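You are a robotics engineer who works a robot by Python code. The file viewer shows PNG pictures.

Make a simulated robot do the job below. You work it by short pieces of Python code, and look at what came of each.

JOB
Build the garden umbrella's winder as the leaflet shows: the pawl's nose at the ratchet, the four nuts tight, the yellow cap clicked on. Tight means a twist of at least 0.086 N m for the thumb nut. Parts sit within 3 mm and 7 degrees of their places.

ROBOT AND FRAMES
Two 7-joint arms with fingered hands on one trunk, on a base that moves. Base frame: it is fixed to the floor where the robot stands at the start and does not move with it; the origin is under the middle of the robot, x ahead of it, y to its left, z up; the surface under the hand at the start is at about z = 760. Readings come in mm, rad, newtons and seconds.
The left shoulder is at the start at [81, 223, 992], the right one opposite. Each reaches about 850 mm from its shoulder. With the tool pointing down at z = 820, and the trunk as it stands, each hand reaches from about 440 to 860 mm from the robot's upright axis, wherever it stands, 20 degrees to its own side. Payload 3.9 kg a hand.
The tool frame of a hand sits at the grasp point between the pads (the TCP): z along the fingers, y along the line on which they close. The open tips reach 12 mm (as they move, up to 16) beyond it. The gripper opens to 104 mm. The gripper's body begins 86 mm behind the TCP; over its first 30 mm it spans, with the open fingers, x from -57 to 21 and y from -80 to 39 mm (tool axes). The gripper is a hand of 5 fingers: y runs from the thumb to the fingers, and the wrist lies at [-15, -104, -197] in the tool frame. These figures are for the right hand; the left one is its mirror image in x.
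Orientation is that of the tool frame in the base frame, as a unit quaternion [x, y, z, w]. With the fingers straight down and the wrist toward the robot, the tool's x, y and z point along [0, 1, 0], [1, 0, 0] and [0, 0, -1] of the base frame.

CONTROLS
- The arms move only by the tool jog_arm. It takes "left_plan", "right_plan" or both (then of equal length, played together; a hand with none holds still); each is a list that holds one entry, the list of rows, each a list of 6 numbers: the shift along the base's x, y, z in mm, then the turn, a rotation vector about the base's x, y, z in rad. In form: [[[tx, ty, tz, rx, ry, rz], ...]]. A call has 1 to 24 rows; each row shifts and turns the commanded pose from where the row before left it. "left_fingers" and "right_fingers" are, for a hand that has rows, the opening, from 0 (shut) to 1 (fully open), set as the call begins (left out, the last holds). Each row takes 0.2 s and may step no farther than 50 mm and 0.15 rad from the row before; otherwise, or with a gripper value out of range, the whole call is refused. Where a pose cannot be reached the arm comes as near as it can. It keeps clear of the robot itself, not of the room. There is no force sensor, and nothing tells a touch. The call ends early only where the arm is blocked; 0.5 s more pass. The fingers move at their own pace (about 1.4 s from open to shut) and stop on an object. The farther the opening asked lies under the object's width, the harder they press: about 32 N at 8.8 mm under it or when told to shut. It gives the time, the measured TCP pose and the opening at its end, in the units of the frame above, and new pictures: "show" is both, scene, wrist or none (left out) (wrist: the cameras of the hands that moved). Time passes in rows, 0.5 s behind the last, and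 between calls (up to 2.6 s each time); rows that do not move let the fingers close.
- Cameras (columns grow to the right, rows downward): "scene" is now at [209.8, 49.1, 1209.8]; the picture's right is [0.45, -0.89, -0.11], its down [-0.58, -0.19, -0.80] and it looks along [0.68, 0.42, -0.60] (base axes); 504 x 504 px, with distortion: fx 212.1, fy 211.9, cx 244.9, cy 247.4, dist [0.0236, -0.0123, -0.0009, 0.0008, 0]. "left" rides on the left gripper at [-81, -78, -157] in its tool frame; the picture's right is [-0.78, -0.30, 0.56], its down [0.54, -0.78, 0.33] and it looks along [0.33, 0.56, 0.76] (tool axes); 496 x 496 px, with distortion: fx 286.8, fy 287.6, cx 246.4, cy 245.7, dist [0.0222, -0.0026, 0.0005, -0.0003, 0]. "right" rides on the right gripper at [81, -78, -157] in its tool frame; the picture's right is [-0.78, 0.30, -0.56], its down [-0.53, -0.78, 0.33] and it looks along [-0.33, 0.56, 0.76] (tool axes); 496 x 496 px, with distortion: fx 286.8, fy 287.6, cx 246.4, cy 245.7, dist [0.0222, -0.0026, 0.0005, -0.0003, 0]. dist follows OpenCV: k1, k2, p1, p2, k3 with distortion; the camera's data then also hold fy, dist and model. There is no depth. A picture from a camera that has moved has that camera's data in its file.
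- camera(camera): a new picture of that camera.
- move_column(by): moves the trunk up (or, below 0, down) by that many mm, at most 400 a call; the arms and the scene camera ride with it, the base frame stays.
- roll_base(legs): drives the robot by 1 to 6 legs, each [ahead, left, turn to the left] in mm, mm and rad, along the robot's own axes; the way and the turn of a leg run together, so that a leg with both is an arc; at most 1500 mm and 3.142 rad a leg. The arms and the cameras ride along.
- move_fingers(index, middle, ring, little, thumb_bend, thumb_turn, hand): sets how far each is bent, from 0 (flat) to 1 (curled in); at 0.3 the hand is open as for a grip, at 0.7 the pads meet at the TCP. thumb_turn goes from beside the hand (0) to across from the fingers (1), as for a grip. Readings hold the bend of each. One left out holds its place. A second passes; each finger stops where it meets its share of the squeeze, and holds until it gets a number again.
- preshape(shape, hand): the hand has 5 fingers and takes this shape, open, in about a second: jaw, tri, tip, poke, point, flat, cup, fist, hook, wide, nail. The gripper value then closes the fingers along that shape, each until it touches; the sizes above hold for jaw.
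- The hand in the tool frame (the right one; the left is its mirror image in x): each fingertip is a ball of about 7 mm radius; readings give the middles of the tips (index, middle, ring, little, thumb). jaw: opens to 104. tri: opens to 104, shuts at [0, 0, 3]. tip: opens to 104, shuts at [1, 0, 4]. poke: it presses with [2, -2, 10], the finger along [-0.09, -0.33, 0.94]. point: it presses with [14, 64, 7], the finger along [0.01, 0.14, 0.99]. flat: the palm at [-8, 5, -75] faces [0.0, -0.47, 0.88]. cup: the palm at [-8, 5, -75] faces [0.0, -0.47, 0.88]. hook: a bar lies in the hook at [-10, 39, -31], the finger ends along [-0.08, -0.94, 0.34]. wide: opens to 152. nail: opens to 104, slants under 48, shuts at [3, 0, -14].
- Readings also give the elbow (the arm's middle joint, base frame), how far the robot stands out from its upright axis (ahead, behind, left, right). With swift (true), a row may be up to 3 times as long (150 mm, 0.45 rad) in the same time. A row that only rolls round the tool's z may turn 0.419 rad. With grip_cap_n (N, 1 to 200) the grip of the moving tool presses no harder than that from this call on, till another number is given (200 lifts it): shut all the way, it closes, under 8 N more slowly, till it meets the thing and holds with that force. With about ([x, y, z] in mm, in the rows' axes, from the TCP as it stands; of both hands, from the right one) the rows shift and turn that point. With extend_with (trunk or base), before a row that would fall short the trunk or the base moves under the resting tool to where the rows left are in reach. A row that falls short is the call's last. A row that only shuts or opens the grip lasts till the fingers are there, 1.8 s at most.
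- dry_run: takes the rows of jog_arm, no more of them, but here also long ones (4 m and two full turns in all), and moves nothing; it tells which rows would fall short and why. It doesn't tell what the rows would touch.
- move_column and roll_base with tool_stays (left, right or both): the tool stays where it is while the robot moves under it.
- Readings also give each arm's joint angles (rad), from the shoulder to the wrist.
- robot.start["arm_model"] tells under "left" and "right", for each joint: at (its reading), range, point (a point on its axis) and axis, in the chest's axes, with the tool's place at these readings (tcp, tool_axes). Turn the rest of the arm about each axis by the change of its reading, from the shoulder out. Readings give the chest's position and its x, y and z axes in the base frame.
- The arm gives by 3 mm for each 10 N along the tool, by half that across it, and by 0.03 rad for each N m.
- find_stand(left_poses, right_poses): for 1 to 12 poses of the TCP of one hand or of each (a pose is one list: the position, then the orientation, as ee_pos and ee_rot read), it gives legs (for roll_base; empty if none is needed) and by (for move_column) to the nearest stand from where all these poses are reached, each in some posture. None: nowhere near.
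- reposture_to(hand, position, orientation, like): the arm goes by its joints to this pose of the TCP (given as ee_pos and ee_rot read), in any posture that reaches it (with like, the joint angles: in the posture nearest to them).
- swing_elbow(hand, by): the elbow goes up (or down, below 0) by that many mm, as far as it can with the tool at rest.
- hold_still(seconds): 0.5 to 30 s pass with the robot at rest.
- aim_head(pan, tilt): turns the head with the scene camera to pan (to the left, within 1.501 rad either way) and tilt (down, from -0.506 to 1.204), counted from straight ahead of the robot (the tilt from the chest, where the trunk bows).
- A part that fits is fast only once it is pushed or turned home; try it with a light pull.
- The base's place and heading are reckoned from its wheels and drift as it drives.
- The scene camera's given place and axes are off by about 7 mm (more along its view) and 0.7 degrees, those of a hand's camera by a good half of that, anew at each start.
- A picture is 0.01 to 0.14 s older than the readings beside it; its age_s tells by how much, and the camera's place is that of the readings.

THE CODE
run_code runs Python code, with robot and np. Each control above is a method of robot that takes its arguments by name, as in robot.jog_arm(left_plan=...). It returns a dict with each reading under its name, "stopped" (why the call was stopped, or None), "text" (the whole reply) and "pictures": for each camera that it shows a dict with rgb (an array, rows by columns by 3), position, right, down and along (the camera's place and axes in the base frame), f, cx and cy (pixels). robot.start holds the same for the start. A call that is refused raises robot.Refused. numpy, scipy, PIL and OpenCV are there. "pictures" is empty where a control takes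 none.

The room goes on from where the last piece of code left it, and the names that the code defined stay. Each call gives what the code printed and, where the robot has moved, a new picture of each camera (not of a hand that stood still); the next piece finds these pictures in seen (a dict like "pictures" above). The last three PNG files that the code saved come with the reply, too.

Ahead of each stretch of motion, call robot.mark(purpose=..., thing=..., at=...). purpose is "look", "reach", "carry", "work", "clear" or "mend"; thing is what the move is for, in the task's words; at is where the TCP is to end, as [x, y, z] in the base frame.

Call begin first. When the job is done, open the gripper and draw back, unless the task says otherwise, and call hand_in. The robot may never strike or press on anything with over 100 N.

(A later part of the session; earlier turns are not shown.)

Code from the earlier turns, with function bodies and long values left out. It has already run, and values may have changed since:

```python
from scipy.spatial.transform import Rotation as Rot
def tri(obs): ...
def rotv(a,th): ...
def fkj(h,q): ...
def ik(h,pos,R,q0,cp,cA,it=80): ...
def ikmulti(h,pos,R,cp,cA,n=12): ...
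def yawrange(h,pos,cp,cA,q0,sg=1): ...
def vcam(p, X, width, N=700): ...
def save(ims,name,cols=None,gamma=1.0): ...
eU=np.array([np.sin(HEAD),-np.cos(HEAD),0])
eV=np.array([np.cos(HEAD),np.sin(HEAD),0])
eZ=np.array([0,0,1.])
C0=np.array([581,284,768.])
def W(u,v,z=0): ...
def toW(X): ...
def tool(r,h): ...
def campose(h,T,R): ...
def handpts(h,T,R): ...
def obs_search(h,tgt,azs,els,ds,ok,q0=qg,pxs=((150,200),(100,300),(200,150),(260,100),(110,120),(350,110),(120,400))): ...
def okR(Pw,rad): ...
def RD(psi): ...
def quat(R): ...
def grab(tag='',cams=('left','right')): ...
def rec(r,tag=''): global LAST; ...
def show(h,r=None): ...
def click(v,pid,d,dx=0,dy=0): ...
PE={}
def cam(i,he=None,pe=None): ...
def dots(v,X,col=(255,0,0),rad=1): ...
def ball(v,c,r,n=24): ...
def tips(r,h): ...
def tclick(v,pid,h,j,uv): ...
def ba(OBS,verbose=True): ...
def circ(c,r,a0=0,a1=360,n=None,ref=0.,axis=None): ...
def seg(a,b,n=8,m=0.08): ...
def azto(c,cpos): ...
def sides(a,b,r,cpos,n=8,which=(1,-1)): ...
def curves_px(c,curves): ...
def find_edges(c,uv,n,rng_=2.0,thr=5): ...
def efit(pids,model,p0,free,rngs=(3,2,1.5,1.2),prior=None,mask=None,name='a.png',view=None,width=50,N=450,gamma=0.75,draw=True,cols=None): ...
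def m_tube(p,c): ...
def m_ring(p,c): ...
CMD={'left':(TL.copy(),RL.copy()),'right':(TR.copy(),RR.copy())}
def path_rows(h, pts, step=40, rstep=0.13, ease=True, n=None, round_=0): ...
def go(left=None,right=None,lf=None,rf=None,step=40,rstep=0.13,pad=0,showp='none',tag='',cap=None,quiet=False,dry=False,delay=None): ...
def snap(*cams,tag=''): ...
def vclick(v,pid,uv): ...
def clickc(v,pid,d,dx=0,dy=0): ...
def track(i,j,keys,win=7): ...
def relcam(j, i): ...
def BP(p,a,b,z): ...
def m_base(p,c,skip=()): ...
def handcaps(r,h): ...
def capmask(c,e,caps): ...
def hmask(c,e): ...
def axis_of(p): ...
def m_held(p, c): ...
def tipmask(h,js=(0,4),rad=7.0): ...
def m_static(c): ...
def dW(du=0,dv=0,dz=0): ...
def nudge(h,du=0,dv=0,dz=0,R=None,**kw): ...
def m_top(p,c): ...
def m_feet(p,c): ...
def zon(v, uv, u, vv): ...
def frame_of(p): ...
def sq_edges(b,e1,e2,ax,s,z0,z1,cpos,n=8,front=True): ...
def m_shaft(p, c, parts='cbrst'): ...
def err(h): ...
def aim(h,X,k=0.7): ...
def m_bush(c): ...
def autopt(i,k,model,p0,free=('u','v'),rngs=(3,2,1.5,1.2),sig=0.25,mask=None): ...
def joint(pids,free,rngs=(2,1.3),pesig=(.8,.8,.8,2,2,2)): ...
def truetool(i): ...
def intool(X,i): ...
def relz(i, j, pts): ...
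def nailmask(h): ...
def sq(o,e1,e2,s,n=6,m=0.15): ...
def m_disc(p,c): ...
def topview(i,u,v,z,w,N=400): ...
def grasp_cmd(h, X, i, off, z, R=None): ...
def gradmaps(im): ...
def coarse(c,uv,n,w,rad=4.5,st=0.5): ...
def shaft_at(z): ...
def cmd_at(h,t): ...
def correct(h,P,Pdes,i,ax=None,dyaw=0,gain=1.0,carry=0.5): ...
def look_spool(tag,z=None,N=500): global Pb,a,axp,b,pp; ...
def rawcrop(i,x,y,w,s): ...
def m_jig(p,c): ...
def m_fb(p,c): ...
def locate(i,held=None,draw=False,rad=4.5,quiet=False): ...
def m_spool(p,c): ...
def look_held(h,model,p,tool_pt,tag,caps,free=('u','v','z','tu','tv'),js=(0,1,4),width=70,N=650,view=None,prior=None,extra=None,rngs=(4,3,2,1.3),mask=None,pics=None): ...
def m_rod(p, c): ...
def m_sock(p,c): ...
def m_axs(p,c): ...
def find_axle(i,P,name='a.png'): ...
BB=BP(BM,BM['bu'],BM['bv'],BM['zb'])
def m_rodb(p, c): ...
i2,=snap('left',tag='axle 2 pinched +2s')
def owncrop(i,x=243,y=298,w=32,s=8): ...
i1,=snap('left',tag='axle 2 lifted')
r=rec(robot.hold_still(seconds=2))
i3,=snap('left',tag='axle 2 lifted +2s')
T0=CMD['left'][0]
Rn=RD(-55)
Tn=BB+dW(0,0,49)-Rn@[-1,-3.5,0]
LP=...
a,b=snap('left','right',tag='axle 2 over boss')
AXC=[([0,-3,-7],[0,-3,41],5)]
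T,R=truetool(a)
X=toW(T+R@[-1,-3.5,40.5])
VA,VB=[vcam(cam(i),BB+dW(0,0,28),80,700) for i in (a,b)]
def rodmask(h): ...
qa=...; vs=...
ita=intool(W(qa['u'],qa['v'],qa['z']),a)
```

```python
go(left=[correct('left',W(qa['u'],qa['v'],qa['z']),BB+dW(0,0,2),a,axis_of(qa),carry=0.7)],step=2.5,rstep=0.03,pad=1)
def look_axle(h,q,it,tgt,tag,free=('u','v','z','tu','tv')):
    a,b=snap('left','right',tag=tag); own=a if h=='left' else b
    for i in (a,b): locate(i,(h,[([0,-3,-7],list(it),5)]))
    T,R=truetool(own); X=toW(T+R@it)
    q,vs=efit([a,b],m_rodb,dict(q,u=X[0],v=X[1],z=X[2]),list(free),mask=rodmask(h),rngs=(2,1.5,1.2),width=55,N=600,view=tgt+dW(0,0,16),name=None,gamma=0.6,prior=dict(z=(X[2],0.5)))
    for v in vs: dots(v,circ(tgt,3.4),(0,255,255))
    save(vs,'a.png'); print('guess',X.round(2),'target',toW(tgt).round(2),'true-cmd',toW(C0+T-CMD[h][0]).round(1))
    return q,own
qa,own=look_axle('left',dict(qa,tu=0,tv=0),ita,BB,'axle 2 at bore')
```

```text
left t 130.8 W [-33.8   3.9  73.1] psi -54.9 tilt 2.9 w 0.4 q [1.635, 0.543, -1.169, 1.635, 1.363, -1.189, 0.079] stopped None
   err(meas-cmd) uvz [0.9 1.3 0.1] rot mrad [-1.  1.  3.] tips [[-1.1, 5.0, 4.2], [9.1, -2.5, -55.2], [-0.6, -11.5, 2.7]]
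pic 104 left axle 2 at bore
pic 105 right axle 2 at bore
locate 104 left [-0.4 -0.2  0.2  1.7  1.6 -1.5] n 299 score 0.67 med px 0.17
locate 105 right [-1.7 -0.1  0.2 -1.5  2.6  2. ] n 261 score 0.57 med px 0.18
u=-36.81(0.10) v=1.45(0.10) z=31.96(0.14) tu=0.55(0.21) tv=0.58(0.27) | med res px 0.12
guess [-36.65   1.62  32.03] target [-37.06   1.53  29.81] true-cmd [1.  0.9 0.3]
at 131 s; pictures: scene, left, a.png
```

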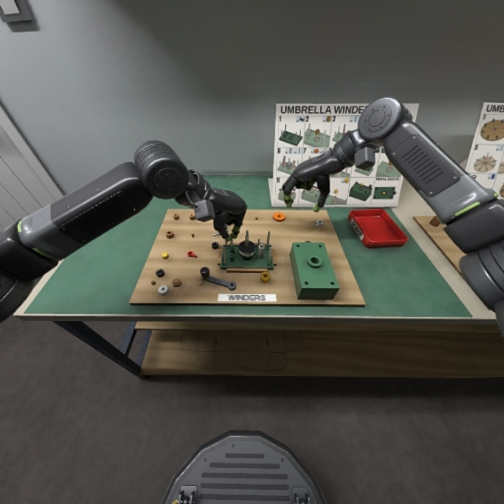

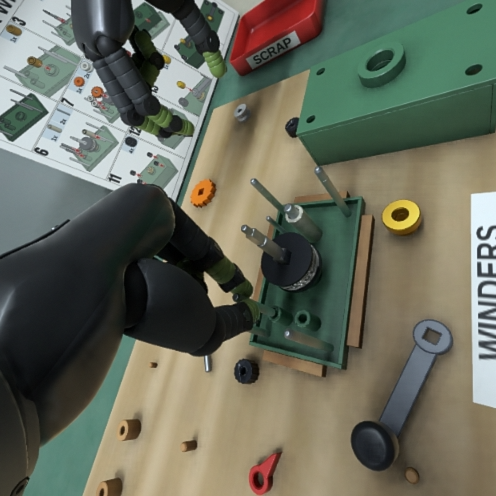

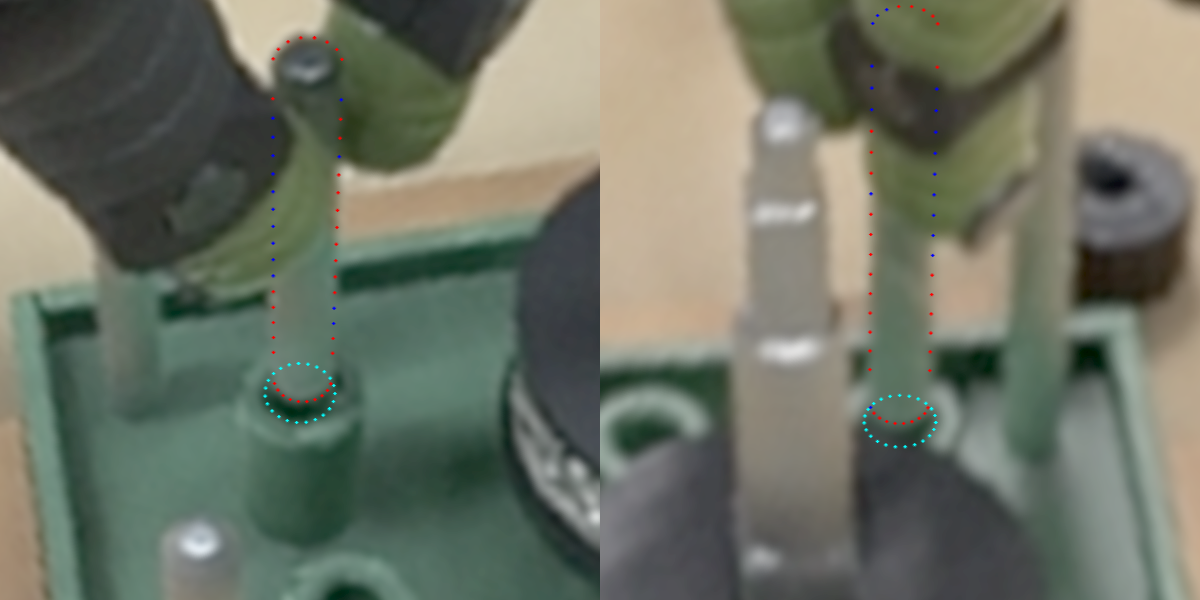

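```python
T0=CMD['left'][0]
go(left=[(T0+dW(-0.1,0.1,-6),None),(T0+dW(-0.1,0.1,-16),None)],step=[2,3.5],pad=0)
qa,own=look_axle('left',dict(qa,**{'from':14}),ita,BB,'axle 2 in')
save([owncrop(i,250,298,36,7) for i in (104,own)],'b.png',gamma=0.7)
```

```text
left t 132.5 W [-33.2   2.5  58.4] psi -55.0 tilt 2.8 w 0.4 q [1.625, 0.552, -1.201, 1.644, 1.353, -1.15, 0.082] stopped None
   err(meas-cmd) uvz [ 1.6 -0.2  1.4] rot mrad [-2.  3.  1.] tips [[-2.6, 4.5, 4.2], [9.1, -2.5, -55.2], [-0.1, -10.8, 3.1]]
pic 106 left axle 2 in
pic 107 right axle 2 in
locate 106 left [ 0.2  0.4 -0.7  1.8  0.5  0.1] n 263 score 0.67 med px 0.17
locate 107 right [-1.7 -0.1  0.3 -1.4  2.4  2. ] n 247 score 0.59 med px 0.17
u=-36.80(0.33) v=1.11(0.48) z=16.29(0.34) tu=0.84(0.53) tv=1.12(0.86) | med res px 0.15
guess [-36.48   0.86  16.43] target [-37.06   1.53  29.81] true-cmd [1.3 0.1 0.7]
at 132 s; pictures: scene, left, a.png, b.png
```

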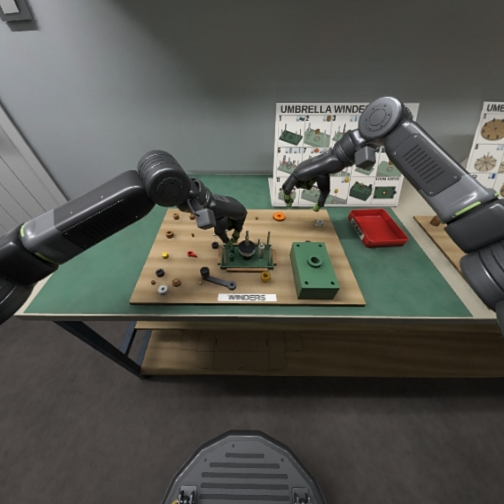

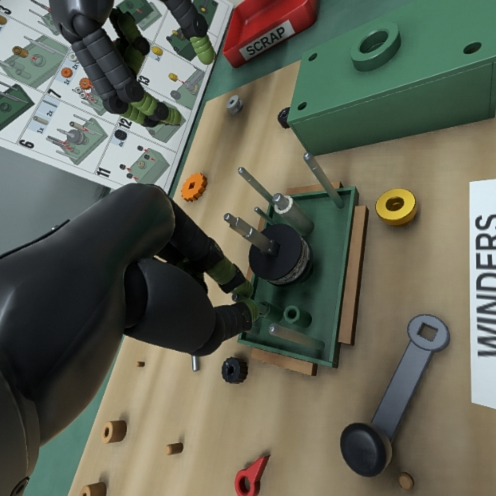

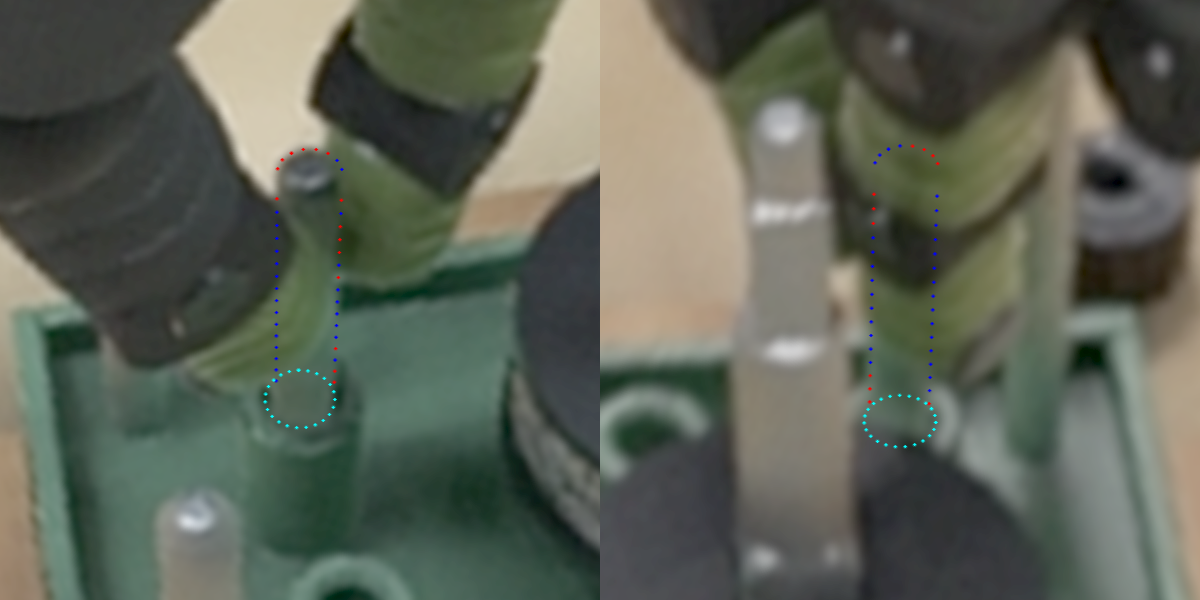

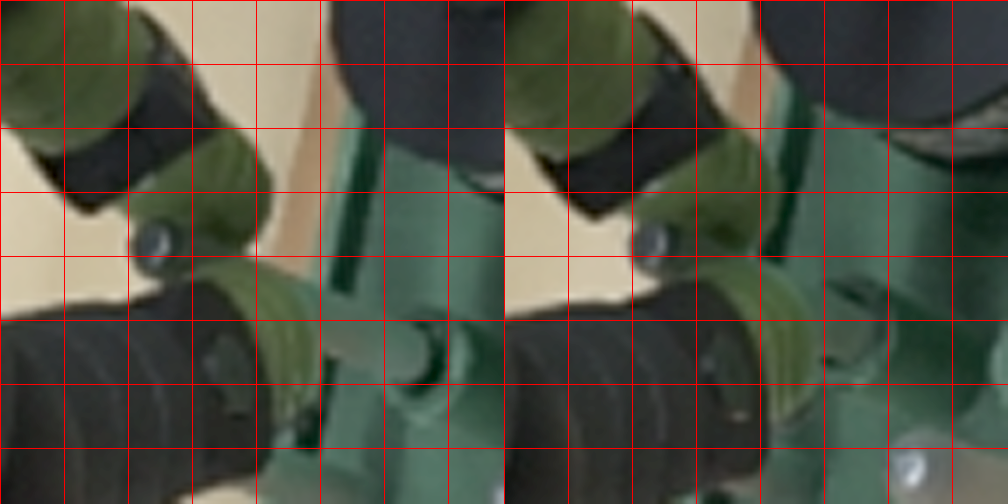

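```python
go(left=[],lf=0.13,pad=1)
a,b=snap('left','right',tag='axle 2 released')
for i in (a,b): locate(i,('left',[([0,-3,-7],[0,-3,30],5)]))
vs=[vcam(cam(i),BB+dW(0,0,20),60,600) for i in (a,b)]
print('top z',[zon(vs[0],(300,y),*toW(BB)[:2]) for y in (150,200,250)])
for v in vs: dots(v,circ(BB+dW(0,0,56.5-29.8),2.9))
save(vs,'a.png',gamma=0.6)
```

```text
left t 134.0 W [-33.3   2.6  58.6] psi -55.0 tilt 2.7 w 14.8 q [1.625, 0.552, -1.201, 1.644, 1.353, -1.15, 0.082] stopped None
   err(meas-cmd) uvz [ 1.5 -0.1  1.6] rot mrad [0. 3. 1.] tips [[-1.4, 14.7, 4.5], [8.8, -3.7, -47.4], [-0.2, -15.4, 2.6]]
pic 108 left axle 2 released
pic 109 right axle 2 released
locate 108 left [ 0.2  0.3 -0.6  0.8  0.3  0.6] n 267 score 0.68 med px 0.16
locate 109 right [-1.6 -0.1  0.2 -1.   2.3  2.1] n 243 score 0.59 med px 0.17
top z [np.float64(72.2), np.float64(65.1), np.float64(57.7)]
at 134 s; pictures: scene, left, a.png
```

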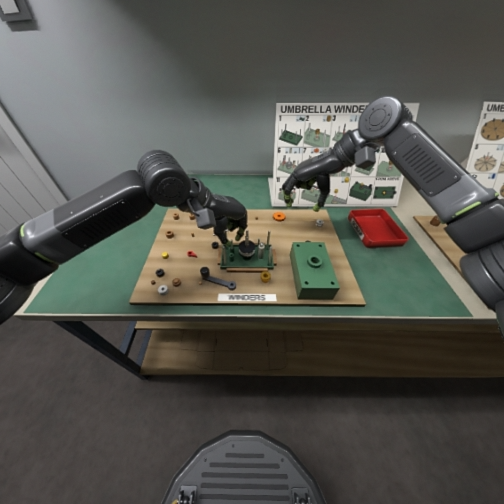

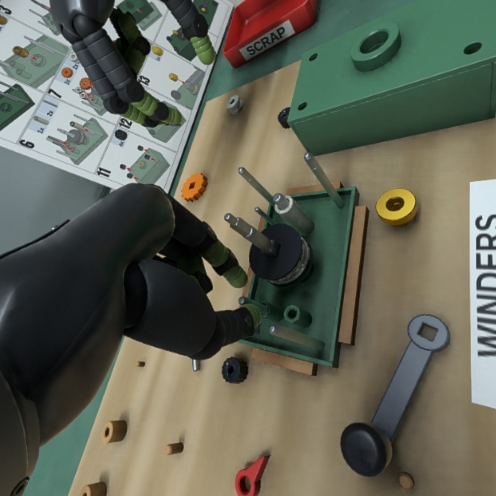

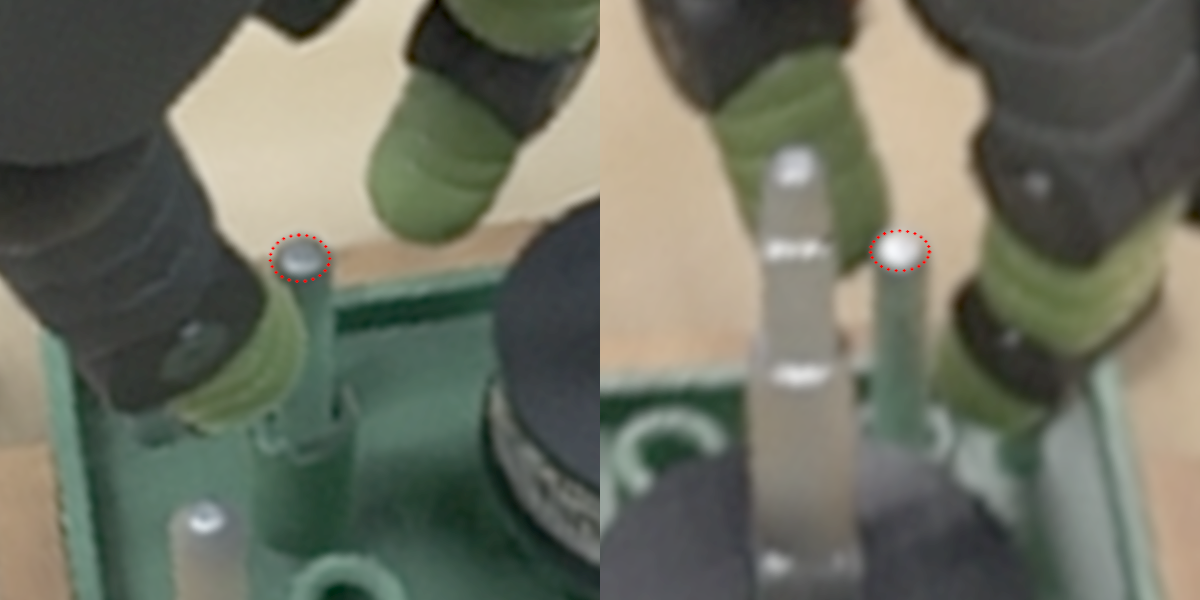

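```python
V1,V2=[vcam(cam(i),W(2,-10,72),100,700) for i in (57,58)]
for k,ua,ub in (('thumb DIP cap',(163,560),(53,347)),):
    X,res=tri([(V1,ua),(V2,ub)]); print(k,intool(X,57).round(1),res)
def m_lying(p,c):
    d=np.cos(np.radians(p['yaw']))*eU+np.sin(np.radians(p['yaw']))*eV; o=W(p['u'],p['v'],p['z']); A=o-d*p['len']/2; B=o+d*p['len']/2; e=np.cross(eZ,d)
    return sides(A+d*2,B-d*2,p['r'],c['position'],14)+[seg(A-e*2,A+e*2,4),seg(B-e*2,B+e*2,4)]
pl,vs=efit([94,95,103,102],m_lying,dict(u=-74.7,v=83,z=8.2,yaw=29,len=47.4,r=2.9),['u','v','yaw'],mask=hmask,width=70,N=400,name=None,rngs=(2.5,1.5,1.2))
# side views of the left hand
ims=[vcam(cam(86),truetool(85)[0]+[0,0,40],220,600),vcam(cam(12),truetool(11)[0]+[0,0,50],220,600)]
for v,i in zip(ims,(85,11)):
    T,R=truetool(i); dots(v,np.array([T+R@[0,y,z] for y in range(-80,81,10) for z in range(-120,11,10)]))
    dots(v,np.array([T+R@[0,y,z] for y in (-50,0,50) for z in (-100,-50,0)]),(0,255,255),3)
save(vs,'a.png'); save(ims,'b.png',gamma=0.6)
```

```text
thumb DIP cap [ -7.5 -42.3 -21. ] [array([-0. , -0.1]), array([-0.1,  0.1])]
u=-74.95(0.18) v=80.94(0.11) yaw=29.25(0.35) | med res px 0.12
at 134 s; pictures: a.png, b.png
```

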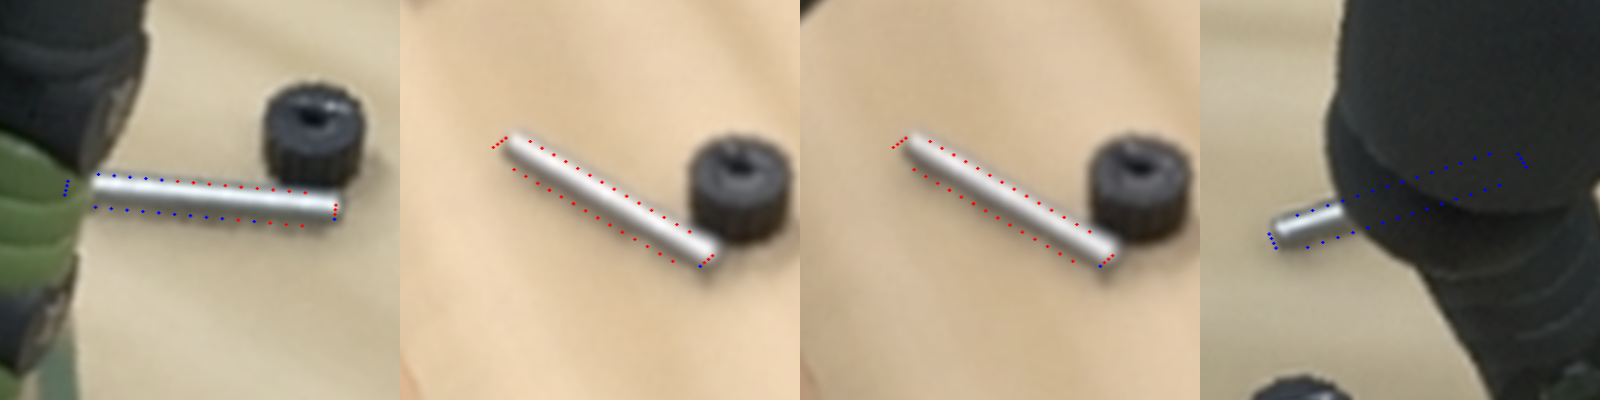

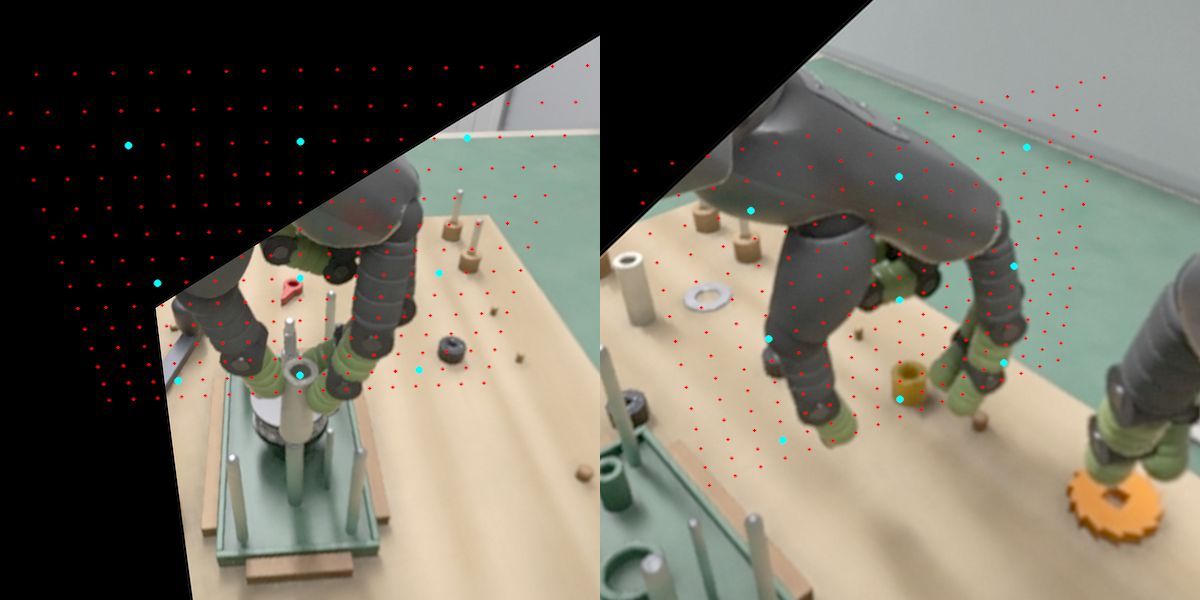

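```python
robot.mark(purpose='mend',thing='the fallen axle',at=W(-84,76,-3).round().tolist())
T0=CMD['left'][0]
go(left=[(T0+dW(0,0,18),None),(W(-46,16,112),RD(-45))],step=[12,22],quiet=True)
r=rec(robot.preshape(shape='nail',hand='left'))
dr=np.cos(np.radians(29.25))*eU+np.sin(np.radians(29.25))*eV
PP=W(-74.95,81.3,8.2)-10.7*dr; Rn=RD(29.25); Tn=PP-Rn@[-2.5,-0.5,0]; Tn[2]=C0[2]+24
go(left=[(W(-78,66,104),RD(15)),(Tn+dW(0,0,56),Rn),(Tn,Rn)],lf=0.145,step=[20,15,13],rstep=0.14,pad=1)
a,b=snap('left','right',tag='over fallen axle')
for i in (a,b): locate(i)
pl,vs=efit([a],m_lying,pl,['u','v','yaw'],mask=nailmask('left'),width=130,N=700,name=None,rngs=(2.5,1.5,1.2),view=W(-75,60,20))
save(vs+[vcam(cam(b),W(-70,55,45),150,700)],'a.png')
d_=np.cos(np.radians(pl['yaw']))*eU+np.sin(np.radians(pl['yaw']))*eV
print('pinch point in tool',intool(W(pl['u'],pl['v'],pl['z'])-10.7*d_,a).round(1),'true',toW(truetool(a)[0]).round(1))
```

```text
left t 139.7 W [-86.2  74.9  24.3] psi 29.3 tilt 0.3 w 14.8 q [1.721, 0.312, -1.408, 1.401, 0.801, -1.67, 1.511] stopped None
   err(meas-cmd) uvz [ 0.5 -0.4  0.3] rot mrad [4. 3. 0.] tips [[-3.2, 15.5, -13.0], [8.7, -4.5, -47.2], [-2.1, -14.2, -15.0]]
pic 110 left over fallen axle
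pic 111 right over fallen axle
locate 110 left [-0.2  0.6  0.   0.3  1.   0.8] n 127 score 0.55 med px 0.23
locate 111 right [-1.6  0.   0.1 -1.5  2.8  1.9] n 287 score 0.52 med px 0.20
u=-74.40(0.12) v=80.29(0.08) yaw=28.89(0.30) | med res px 0.03
pinch point in tool [-2.9 -1.1 16.1] true [-86.8  74.7  24.3]
at 140 s; pictures: scene, left, a.png
```

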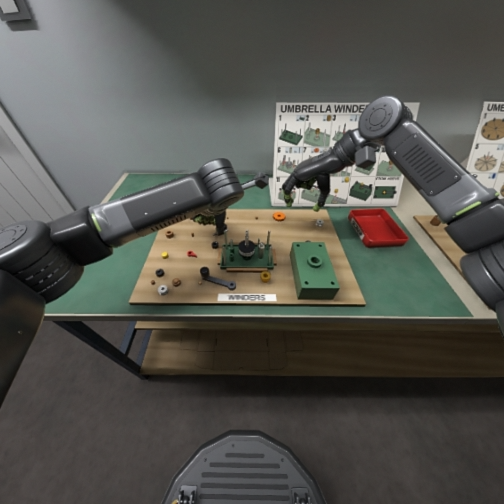

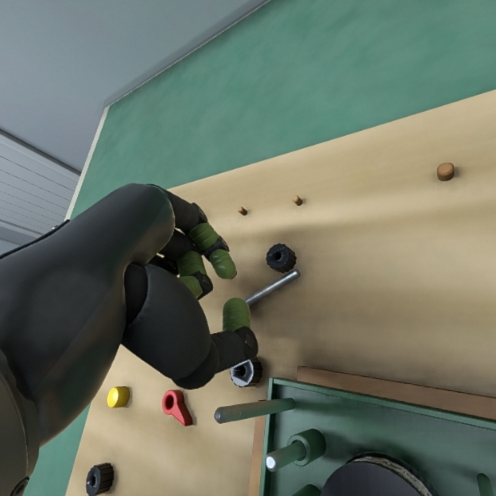

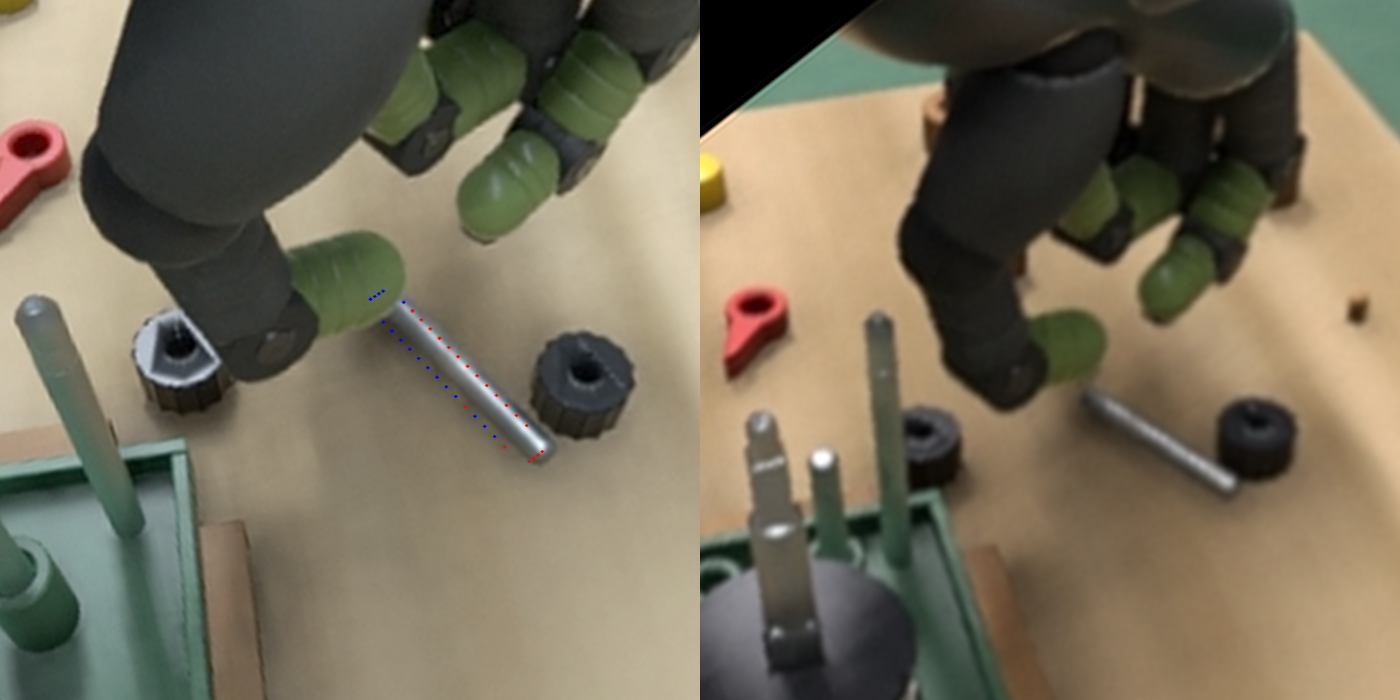

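```python
T0=CMD['left'][0].copy(); T0[2]=C0[2]-5
go(left=[(T0+dW(0,0,9),None),(T0,None)],step=[8,3],pad=1)
a,b=snap('left','right',tag='nails at axle')
for i in (a,b): locate(i)
print('true',toW(truetool(a)[0]).round(1))
save([vcam(cam(a),W(-75,60,15),110,700),vcam(cam(b),W(-70,55,35),130,700)],'a.png',gamma=0.7)
```

```text
left t 141.3 W [-85.9  75.6  -2.9] psi 29.3 tilt 0.3 w 15.0 q [1.672, 0.311, -1.424, 1.395, 0.761, -1.634, 1.531] stopped None
   err(meas-cmd) uvz [0.8 0.3 2.1] rot mrad [5. 2. 0.] tips [[-2.6, 15.3, -14.0], [8.7, -4.5, -47.2], [-2.1, -14.2, -15.0]]
pic 112 left nails at axle
pic 113 right nails at axle
locate 112 left [-0.1 -0.4  0.9 -0.7 -2.1 -0.4] n 118 score 0.48 med px 0.25
locate 113 right [-1.6 -0.   0.2 -1.5  2.4  2.3] n 283 score 0.51 med px 0.19
true [-85.5  75.5  -2. ]
at 141 s; pictures: scene, left, a.png
```

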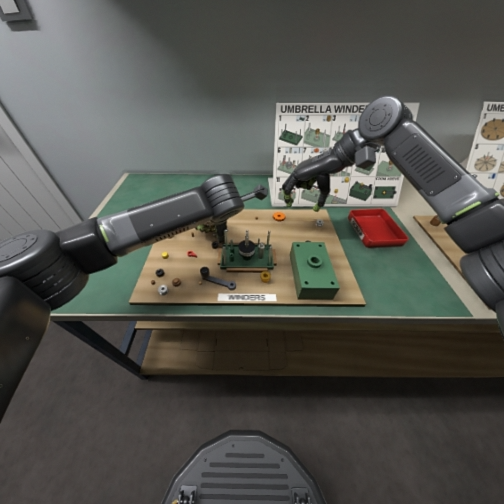

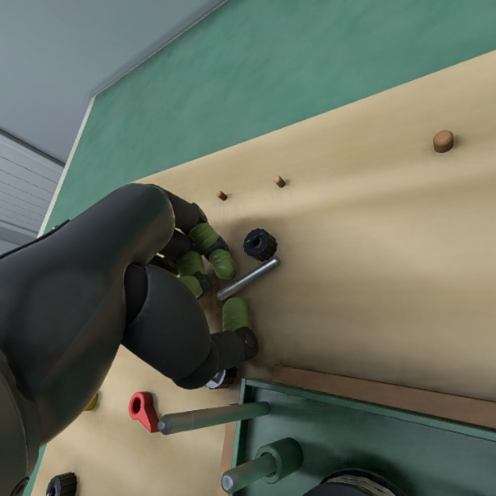

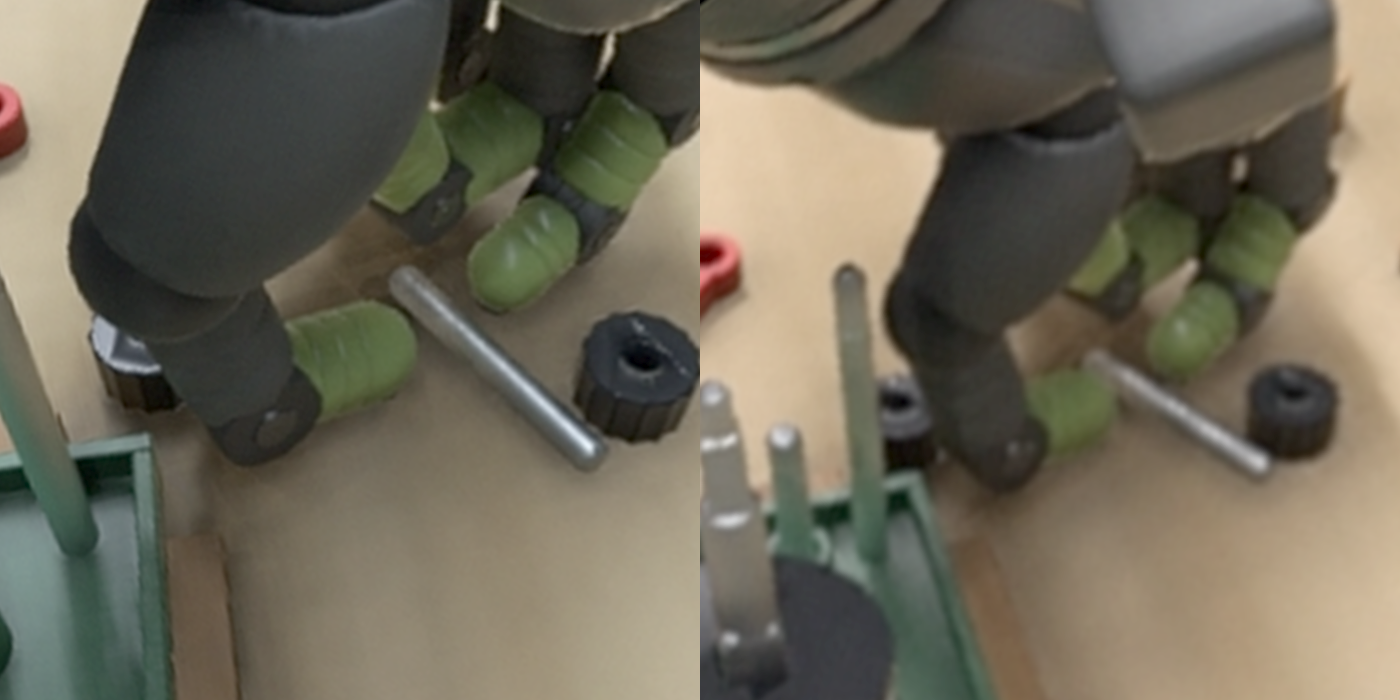

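```python
go(left=[],lf=0,cap=5,pad=1)
a1,=snap('left',tag='axle nailed')
nudge('left',0,0,20,step=7,pad=1)
a,b=snap('left','right',tag='axle nailed, lifted')
for i in (a,b): locate(i)
save([vcam(cam(a1),W(-78,78,10),75,500),vcam(cam(a),W(-78,78,28),75,500),vcam(cam(b),W(-78,78,28),75,500)],'a.png',gamma=0.7)
```

```text
left t 142.1 W [-85.9  75.4  -2.4] psi 29.3 tilt 0.3 w 6.6 q [1.672, 0.312, -1.424, 1.393, 0.759, -1.632, 1.531] stopped None
   err(meas-cmd) uvz [0.8 0.1 2.6] rot mrad [4. 0. 0.] tips [[-3.1, 9.2, -12.4], [8.7, -4.5, -47.2], [-1.3, -10.6, -14.8]]
pic 114 left axle nailed
left t 143.5 W [-85.6  75.2  17.4] psi 29.3 tilt 0.3 w 0.1 q [1.7, 0.309, -1.401, 1.398, 0.778, -1.665, 1.513] stopped None
   err(meas-cmd) uvz [ 1.1 -0.1  2.4] rot mrad [4. 3. 0.] tips [[-3.4, 5.8, -13.2], [8.0, -4.4, -55.9], [-3.3, -10.2, -15.5]]
pic 115 left axle nailed, lifted
pic 116 right axle nailed, lifted
locate 115 left [-0.2 -0.6  0.2 -0.7 -1.6  0.7] n 123 score 0.49 med px 0.25
locate 116 right [-1.7  0.   0.1 -1.5  2.7  1.9] n 286 score 0.51 med px 0.20
at 144 s; pictures: scene, left, a.png
```

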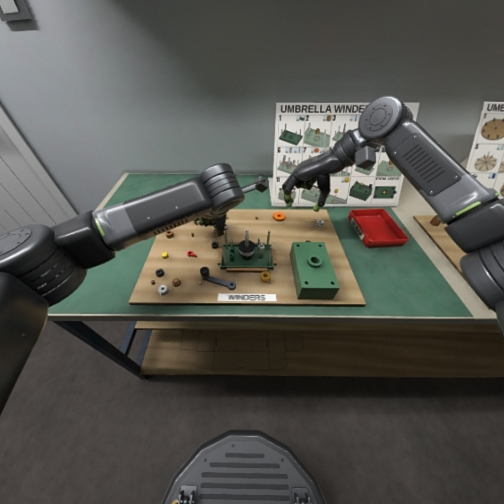

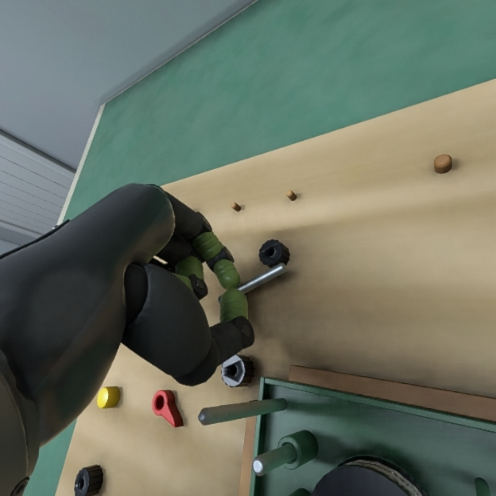

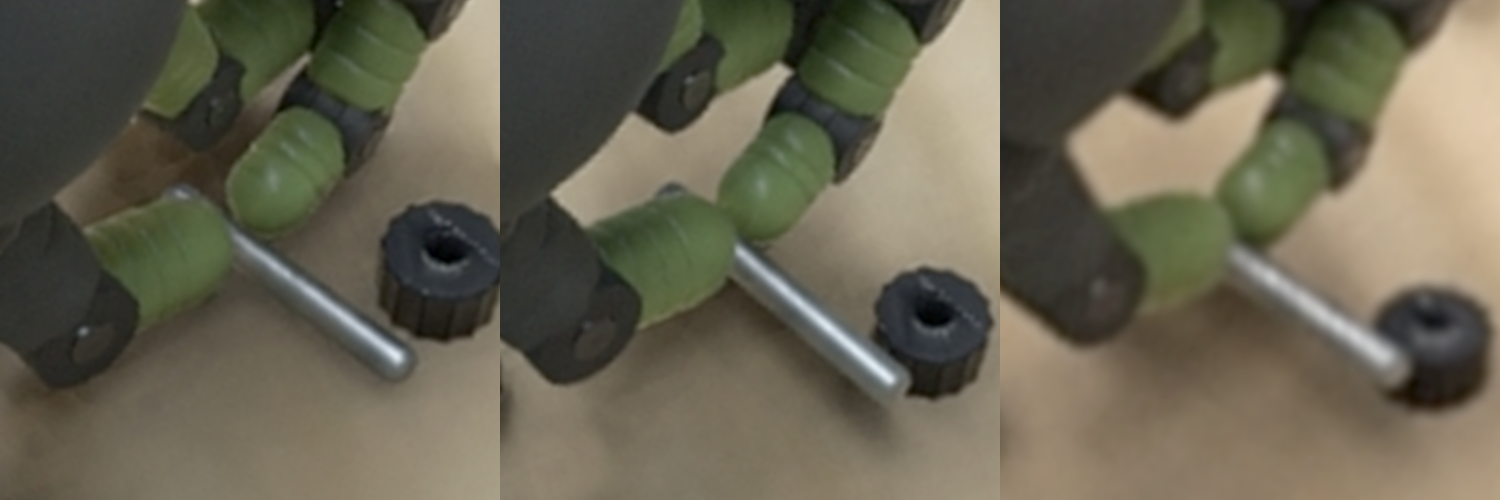

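```python
cp=np.array(LAST['chest position']); cA=np.array(LAST['chest axes'])
def track_ik(h,poses,q):
    qs=[]
    for T,R in poses:
        q,e=ik(h,T,R,q,cp,cA); qs.append(q)
        if e>1: return None
    return np.array(qs)
def interp(A,B,n):
    rv=Rot.from_matrix(B[1]@A[1].T).as_rotvec(); return [(A[0]+s*(B[0]-A[0]),Rot.from_rotvec(s*rv).as_matrix()@A[1]) for s in np.linspace(0,1,n+1)[1:]]
def Rshake(al,tilt=0):
    z=-np.sin(np.radians(al))*eU+np.cos(np.radians(al))*eV; x=-eZ; R=np.c_[x,np.cross(z,x),z]
    return R@rotv(np.array([0,1.,0]),np.radians(tilt))
qL=np.array(LAST['left_joint angles']); qR=np.array(LAST['right_joint angles'])
A=(CMD['left'][0]+dW(0,0,95),CMD['left'][1])
print('z of tool for tilt 20',Rshake(-60,20)[:,2].round(2))
for pos in (W(-30,90,140),W(-60,70,150),W(0,70,170)):
  for al in (-30,-45,-60,-75,-90):
    for tilt in (0,20):
        B=(pos,Rshake(al,tilt)); qs=track_ik('left',[A]+interp(A,B,14),qL)
        ang=np.degrees(np.linalg.norm(Rot.from_matrix(B[1]@A[1].T).as_rotvec()))
        if qs is None: print(toW(pos),al,tilt,'no'); continue
        pts=fkj('left',qs[-1])[2]; el=toW(cA.T@pts[3]+cp); wr=toW(cA.T@pts[5]+cp)
        print(toW(pos).round(),al,tilt,'turn',round(ang),qs[-1].round(2),'maxstep',np.abs(np.diff(qs,axis=0)).max().round(2),'elbow',el.round(),'wrist',wr.round())
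```

```text
z of tool for tilt 20 [ 0.58 -0.74 -0.34]
[-30.  90. 140.] -30 0 turn 94 [ 1.31  0.38 -1.25  1.8  -0.42 -1.43  2.94] maxstep 0.13 elbow [-321. -229.   74.] wrist [ -38. -133.  125.]
[-30.  90. 140.] -30 20 turn 76 [ 1.49  0.37 -1.26  1.82  0.01 -1.59  2.68] maxstep 0.09 elbow [-319. -206.  125.] wrist [ -35. -127.  193.]
[-30.  90. 140.] -45 0 turn 91 [ 1.15  0.47 -1.04  1.85 -0.35 -1.02  2.78] maxstep 0.15 elbow [-353. -262.   44.] wrist [ -96. -123.  125.]
[-30.  90. 140.] -45 20 turn 72 [ 1.39  0.5  -1.13  1.87  0.11 -1.26  2.49] maxstep 0.1 elbow [-359. -230.  107.] wrist [ -91. -119.  193.]
[-30.  90. 140.] -60 0 turn 90 [ 1.03  0.5  -0.81  1.81 -0.05 -0.63  2.45] maxstep 0.13 elbow [-364. -287.   23.] wrist [-149.  -99.  125.]
[-30.  90. 140.] -60 20 turn 70 [ 1.31  0.58 -0.99  1.84  0.34 -0.93  2.2 ] maxstep 0.08 elbow [-384. -250.   94.] wrist [-143.  -96.  193.]
[-30.  90. 140.] -75 0 turn 91 [ 1.09  0.57 -0.8   1.67  0.65 -0.33  1.88] maxstep 0.12 elbow [-383. -283.   43.] wrist [-194.  -62.  125.]
[-30.  90. 140.] -75 20 turn 71 [ 1.3   0.62 -0.91  1.71  0.79 -0.68  1.72] maxstep 0.1 elbow [-395. -257.   95.] wrist [-187.  -60.  193.]
[-30.  90. 140.] -90 0 turn 94 [ 1.11  0.5  -0.68  1.45  1.77 -0.49  0.73] maxstep 0.23 elbow [-365. -271.   42.] wrist [-227.  -15.  125.]
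[-30.  90. 140.] -90 20 turn 75 [ 1.3   0.57 -0.82  1.5   1.43 -0.68  1.01] maxstep 0.11 elbow [-383. -250.   94.] wrist [-220.  -15.  193.]
[-60.  70. 150.] -30 0 turn 94 [ 1.29  0.48 -1.23  1.94 -0.4  -1.45  2.91] maxstep 0.13 elbow [-352. -242.   75.] wrist [ -68. -153.  135.]
[-60.  70. 150.] -30 20 turn 76 [ 1.48  0.47 -1.23  1.95  0.04 -1.62  2.66] maxstep 0.09 elbow [-350. -217.  127.] wrist [ -65. -147.  203.]
[-60.  70. 150.] -45 0 turn 91 [ 1.13  0.58 -1.    1.97 -0.3  -1.04  2.77] maxstep 0.15 elbow [-383. -278.   49.] wrist [-126. -143.  135.]
[-60.  70. 150.] -45 20 turn 72 [ 1.38  0.6  -1.09  1.99  0.15 -1.28  2.48] maxstep 0.09 elbow [-389. -246.  110.] wrist [-121. -139.  203.]
[-60.  70. 150.] -60 0 turn 90 [ 1.    0.61 -0.78  1.92  0.01 -0.64  2.45] maxstep 0.13 elbow [-395. -304.   30.] wrist [-179. -119.  135.]
[-60.  70. 150.] -60 20 turn 70 [ 1.29  0.68 -0.95  1.94  0.4  -0.94  2.19] maxstep 0.08 elbow [-413. -269.  100.] wrist [-173. -116.  203.]
[-60.  70. 150.] -75 0 turn 91 [ 1.06  0.68 -0.77  1.77  0.71 -0.33  1.88] maxstep 0.12 elbow [-413. -303.   50.] wrist [-224.  -82.  135.]
[-60.  70. 150.] -75 20 turn 71 [ 1.28  0.72 -0.88  1.8   0.86 -0.69  1.71] maxstep 0.1 elbow [-423. -277.  101.] wrist [-217.  -80.  203.]
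[-60.  70. 150.] -90 0 turn 94 [ 1.07  0.6  -0.65  1.55  1.79 -0.51  0.77] maxstep 0.21 elbow [-393. -290.   45.] wrist [-257.  -35.  135.]
[-60.  70. 150.] -90 20 turn 75 [ 1.28  0.67 -0.79  1.59  1.47 -0.7   1.02] maxstep 0.11 elbow [-411. -269.   97.] wrist [-250.  -35.  203.]
[ -0.  70. 170.] -30 0 turn 94 [ 1.39  0.31 -1.29  1.84 -0.37 -1.56  2.91] maxstep 0.12 elbow [-299. -212.   93.] wrist [  -8. -153.  155.]
[ -0.  70. 170.] -30 20 turn 76 [ 1.56  0.29 -1.27  1.84  0.06 -1.7   2.68] maxstep 0.09 elbow [-294. -193.  146.] wrist [  -5. -147.  223.]
[ -0.  70. 170.] -45 0 turn 91 [ 1.24  0.42 -1.1   1.91 -0.3  -1.17  2.77] maxstep 0.14 elbow [-336. -242.   62.] wrist [ -66. -143.  155.]
[ -0.  70. 170.] -45 20 turn 72 [ 1.47  0.43 -1.15  1.91  0.14 -1.39  2.5 ] maxstep 0.09 elbow [-337. -213.  124.] wrist [ -61. -139.  223.]
[ -0.  70. 170.] -60 0 turn 90 [ 1.11  0.47 -0.87  1.89 -0.06 -0.78  2.49] maxstep 0.14 elbow [-354. -269.   36.] wrist [-119. -119.  155.]
[ -0.  70. 170.] -60 20 turn 70 [ 1.38  0.52 -1.01  1.89  0.34 -1.07  2.24] maxstep 0.08 elbow [-366. -234.  107.] wrist [-113. -116.  223.]
[ -0.  70. 170.] -75 0 turn 91 [ 1.1   0.52 -0.78  1.77  0.5  -0.47  2.01] maxstep 0.11 elbow [-368. -274.   41.] wrist [-164.  -82.  155.]
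[ -0.  70. 170.] -75 20 turn 71 [ 1.34  0.57 -0.91  1.79  0.71 -0.8   1.83] maxstep 0.09 elbow [-381. -244.  102.] wrist [-157.  -80.  223.]
[ -0.  70. 170.] -90 0 turn 94 [ 1.17  0.52 -0.77  1.57  1.53 -0.43  1.05] maxstep 0.19 elbow [-370. -264.   57.] wrist [-197.  -35.  155.]
[ -0.  70. 170.] -90 20 turn 75 [ 1.34  0.55 -0.83  1.6   1.28 -0.72  1.22] maxstep 0.09 elbow [-376. -241.  102.] wrist [-190.  -35.  223.]
at 144 s; pictures: none, as the robot has not moved
```

```python
RLh=Rshake(-88,20); PINCH=np.array([-3,-1.5,-11.]); TLh=W(-40,90,128)-RLh@PINCH
def Ralong(zax,psi):
    y=RD(psi)[:,1]; y=y-zax*(y@zax); y/=np.linalg.norm(y); return np.c_[np.cross(y,zax),y,zax]
RRh=Ralong(RLh[:,0],55); Bend=TLh+RLh@(PINCH+[-34.4,0,0]); TRh=Bend-RRh@[0.5,-2,-7]
TRpre=TRh-RRh[:,2]*30
print('right pre',toW(TRpre).round(),'grasp',toW(TRh).round())
T0,R0=CMD['left']
LP=[(T0+dW(0,0,30),None),(T0+dW(4,8,72),None),(TLh,RLh)]
RP=[(W(110,92,165),Ralong(RLh[:,0],60)),(TRpre+dW(30,0,8),RRh),(TRpre,RRh)]
rowsL,_=path_rows('left',LP,[12,22,10],0.13); rowsR,_=path_rows('right',RP,[14,22,12],0.1); print(len(rowsL),len(rowsR))
def poses_of(h,rows):
    T,R=CMD[h]; out=[]
    for r_ in rows: T=T+r_[:3]; R=Rot.from_rotvec(r_[3:]).as_matrix()@R; out.append((T,R))
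    return out
dl=len(rowsL)-len(rowsR)+2
PL=poses_of('left',rowsL+[[0]*6]*2); PR=poses_of('right',[[0]*6]*dl+rowsR)
for k,(A_,B_) in enumerate(zip(PL,PR)):
    p1,r1=handpts('left',*A_); p2,r2=handpts('right',*B_); d=np.linalg.norm(p1[:,None]-p2[None],axis=2)-r1[:,None]-r2[None]
    print(k,int(d.min()),int((toW(p1)[3:,2]-r1[3:]).min()),end=' | ')
qs=track_ik('right',PR+[(TRh,RRh)],qR); print(None if qs is None else qs[-1].round(2))
go(left=LP,right=RP,step={'left':[12,22,10],'right':[14,22,12]},rstep=0.13,delay={'right':dl},dry=True)
```

```text
right pre [-22.  92. 182.] grasp [-32.  92. 154.]
15 14
0 51 35 | 1 52 45 | 2 54 55 | 3 53 76 | 4 52 97 | 5 69 95 | 6 87 93 | 7 104 91 | 8 120 89 | 9 108 86 | 10 91 84 | 11 73 82 | 12 58 81 | 13 46 79 | 14 37 78 | 15 29 78 | 16 22 78 | [ 1.74  0.26 -1.06  1.06  1.61 -1.08 -0.16]
17 rows every row is in reach
left fingertips at the last pose, as now bent (base frame): [[673.0, 339.0, 898.0], [655.0, 381.0, 902.0], [651.0, 393.0, 888.0], [648.0, 401.0, 880.0], [656.0, 338.0, 898.0]]
right fingertips at the last pose, as now bent (base frame): [[677.0, 351.0, 958.0], [693.0, 343.0, 954.0], [691.0, 282.0, 995.0], [700.0, 274.0, 998.0], [652.0, 291.0, 939.0]]
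at 144 s; pictures: scene
```

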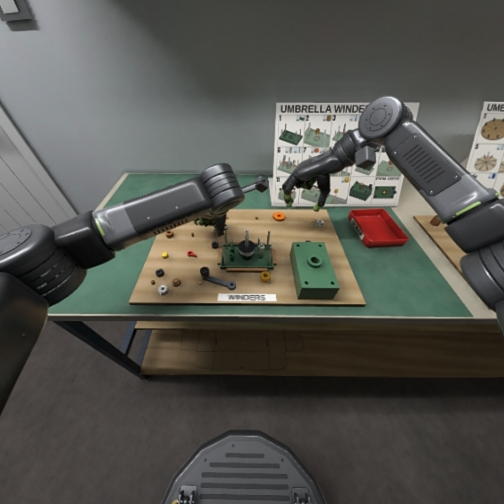

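```python
robot.mark(purpose='mend',thing='the fallen axle (stand it upright and pass it to the right hand)',at=TLh.round().tolist())
r=rec(robot.preshape(shape='tip',hand='right'))
go(left=LP,right=RP,step={'left':[12,22,10],'right':[14,22,12]},rstep=0.13,delay={'right':dl},rf=0.19,pad=1)
```

```text
left t 149.1 W [-30.7  92.2 121.7] psi 1.9 tilt 70.1 w 0.1 q [1.299, 0.59, -0.88, 1.522, 1.363, -0.616, 1.093] stopped None
   err(meas-cmd) uvz [0.  0.4 0.3] rot mrad [-3.  4. -1.] tips [[-3.4, 5.8, -13.2], [7.5, -3.9, -57.5], [-3.3, -10.2, -15.5]]
right t 149.1 W [-20.1  93.2 183.5] psi 51.7 tilt 20.0 w 19.7 q [1.777, 0.276, -1.021, 1.061, 1.614, -1.136, -0.159] stopped None
   err(meas-cmd) uvz [1.5 0.9 1.1] rot mrad [ 1. -4.  1.] tips [[1.1, 15.3, 4.3], [-9.3, -3.7, -47.3], [0.2, -17.4, 2.8]]
at 149 s; pictures: scene, right, left
```

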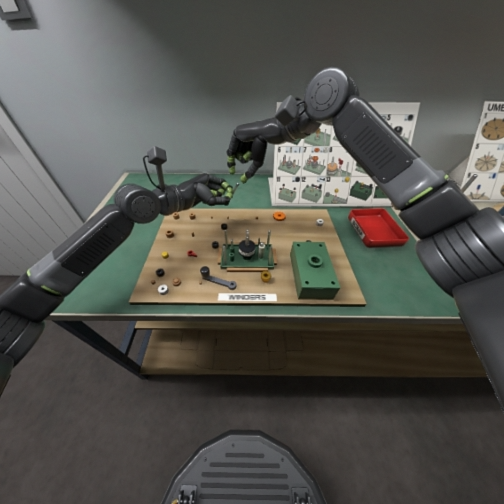

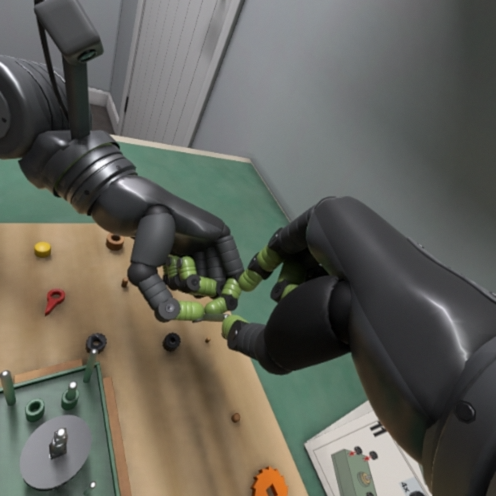

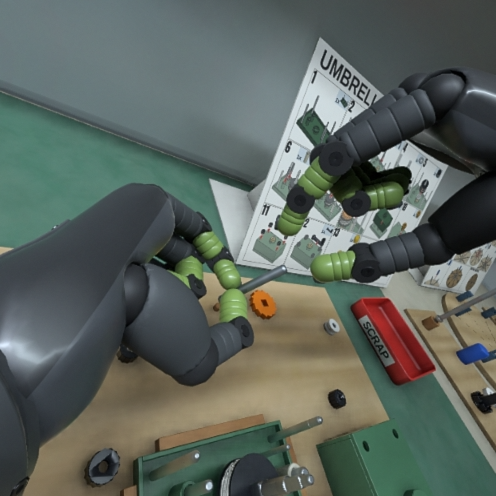

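```python
a,b=snap('left','right',tag='handover pre')
vl=[locate(i,draw=True) for i in (a,b)]
T,R=truetool(a); Pp=T+R@PINCH; Be=T+R@(PINCH+[-34.4,0,0])
VA,VB=[vcam(cam(i),(Pp+Be)/2+[0,0,10],100,700) for i in (a,b)]
for v in (VA,VB):
    dots(v,seg(Pp,Be,12,0)); 
    for j in (0,4): dots(v,ball(v,(tips(LAST,'right')+PE[b][:3])[j],6.5),(0,255,255))
save([VA,VB],'a.png',gamma=0.7)
```

```text
pic 117 left handover pre
pic 118 right handover pre
locate 117 left [ 0.7 -0.3  0.6  0.9 -1.8  4. ] n 140 score 0.60 med px 0.21
locate 118 right [-1.4  0.7 -0.3  0.2  0.4  0.5] n 189 score 0.50 med px 0.28
at 149 s; pictures: a.png
```

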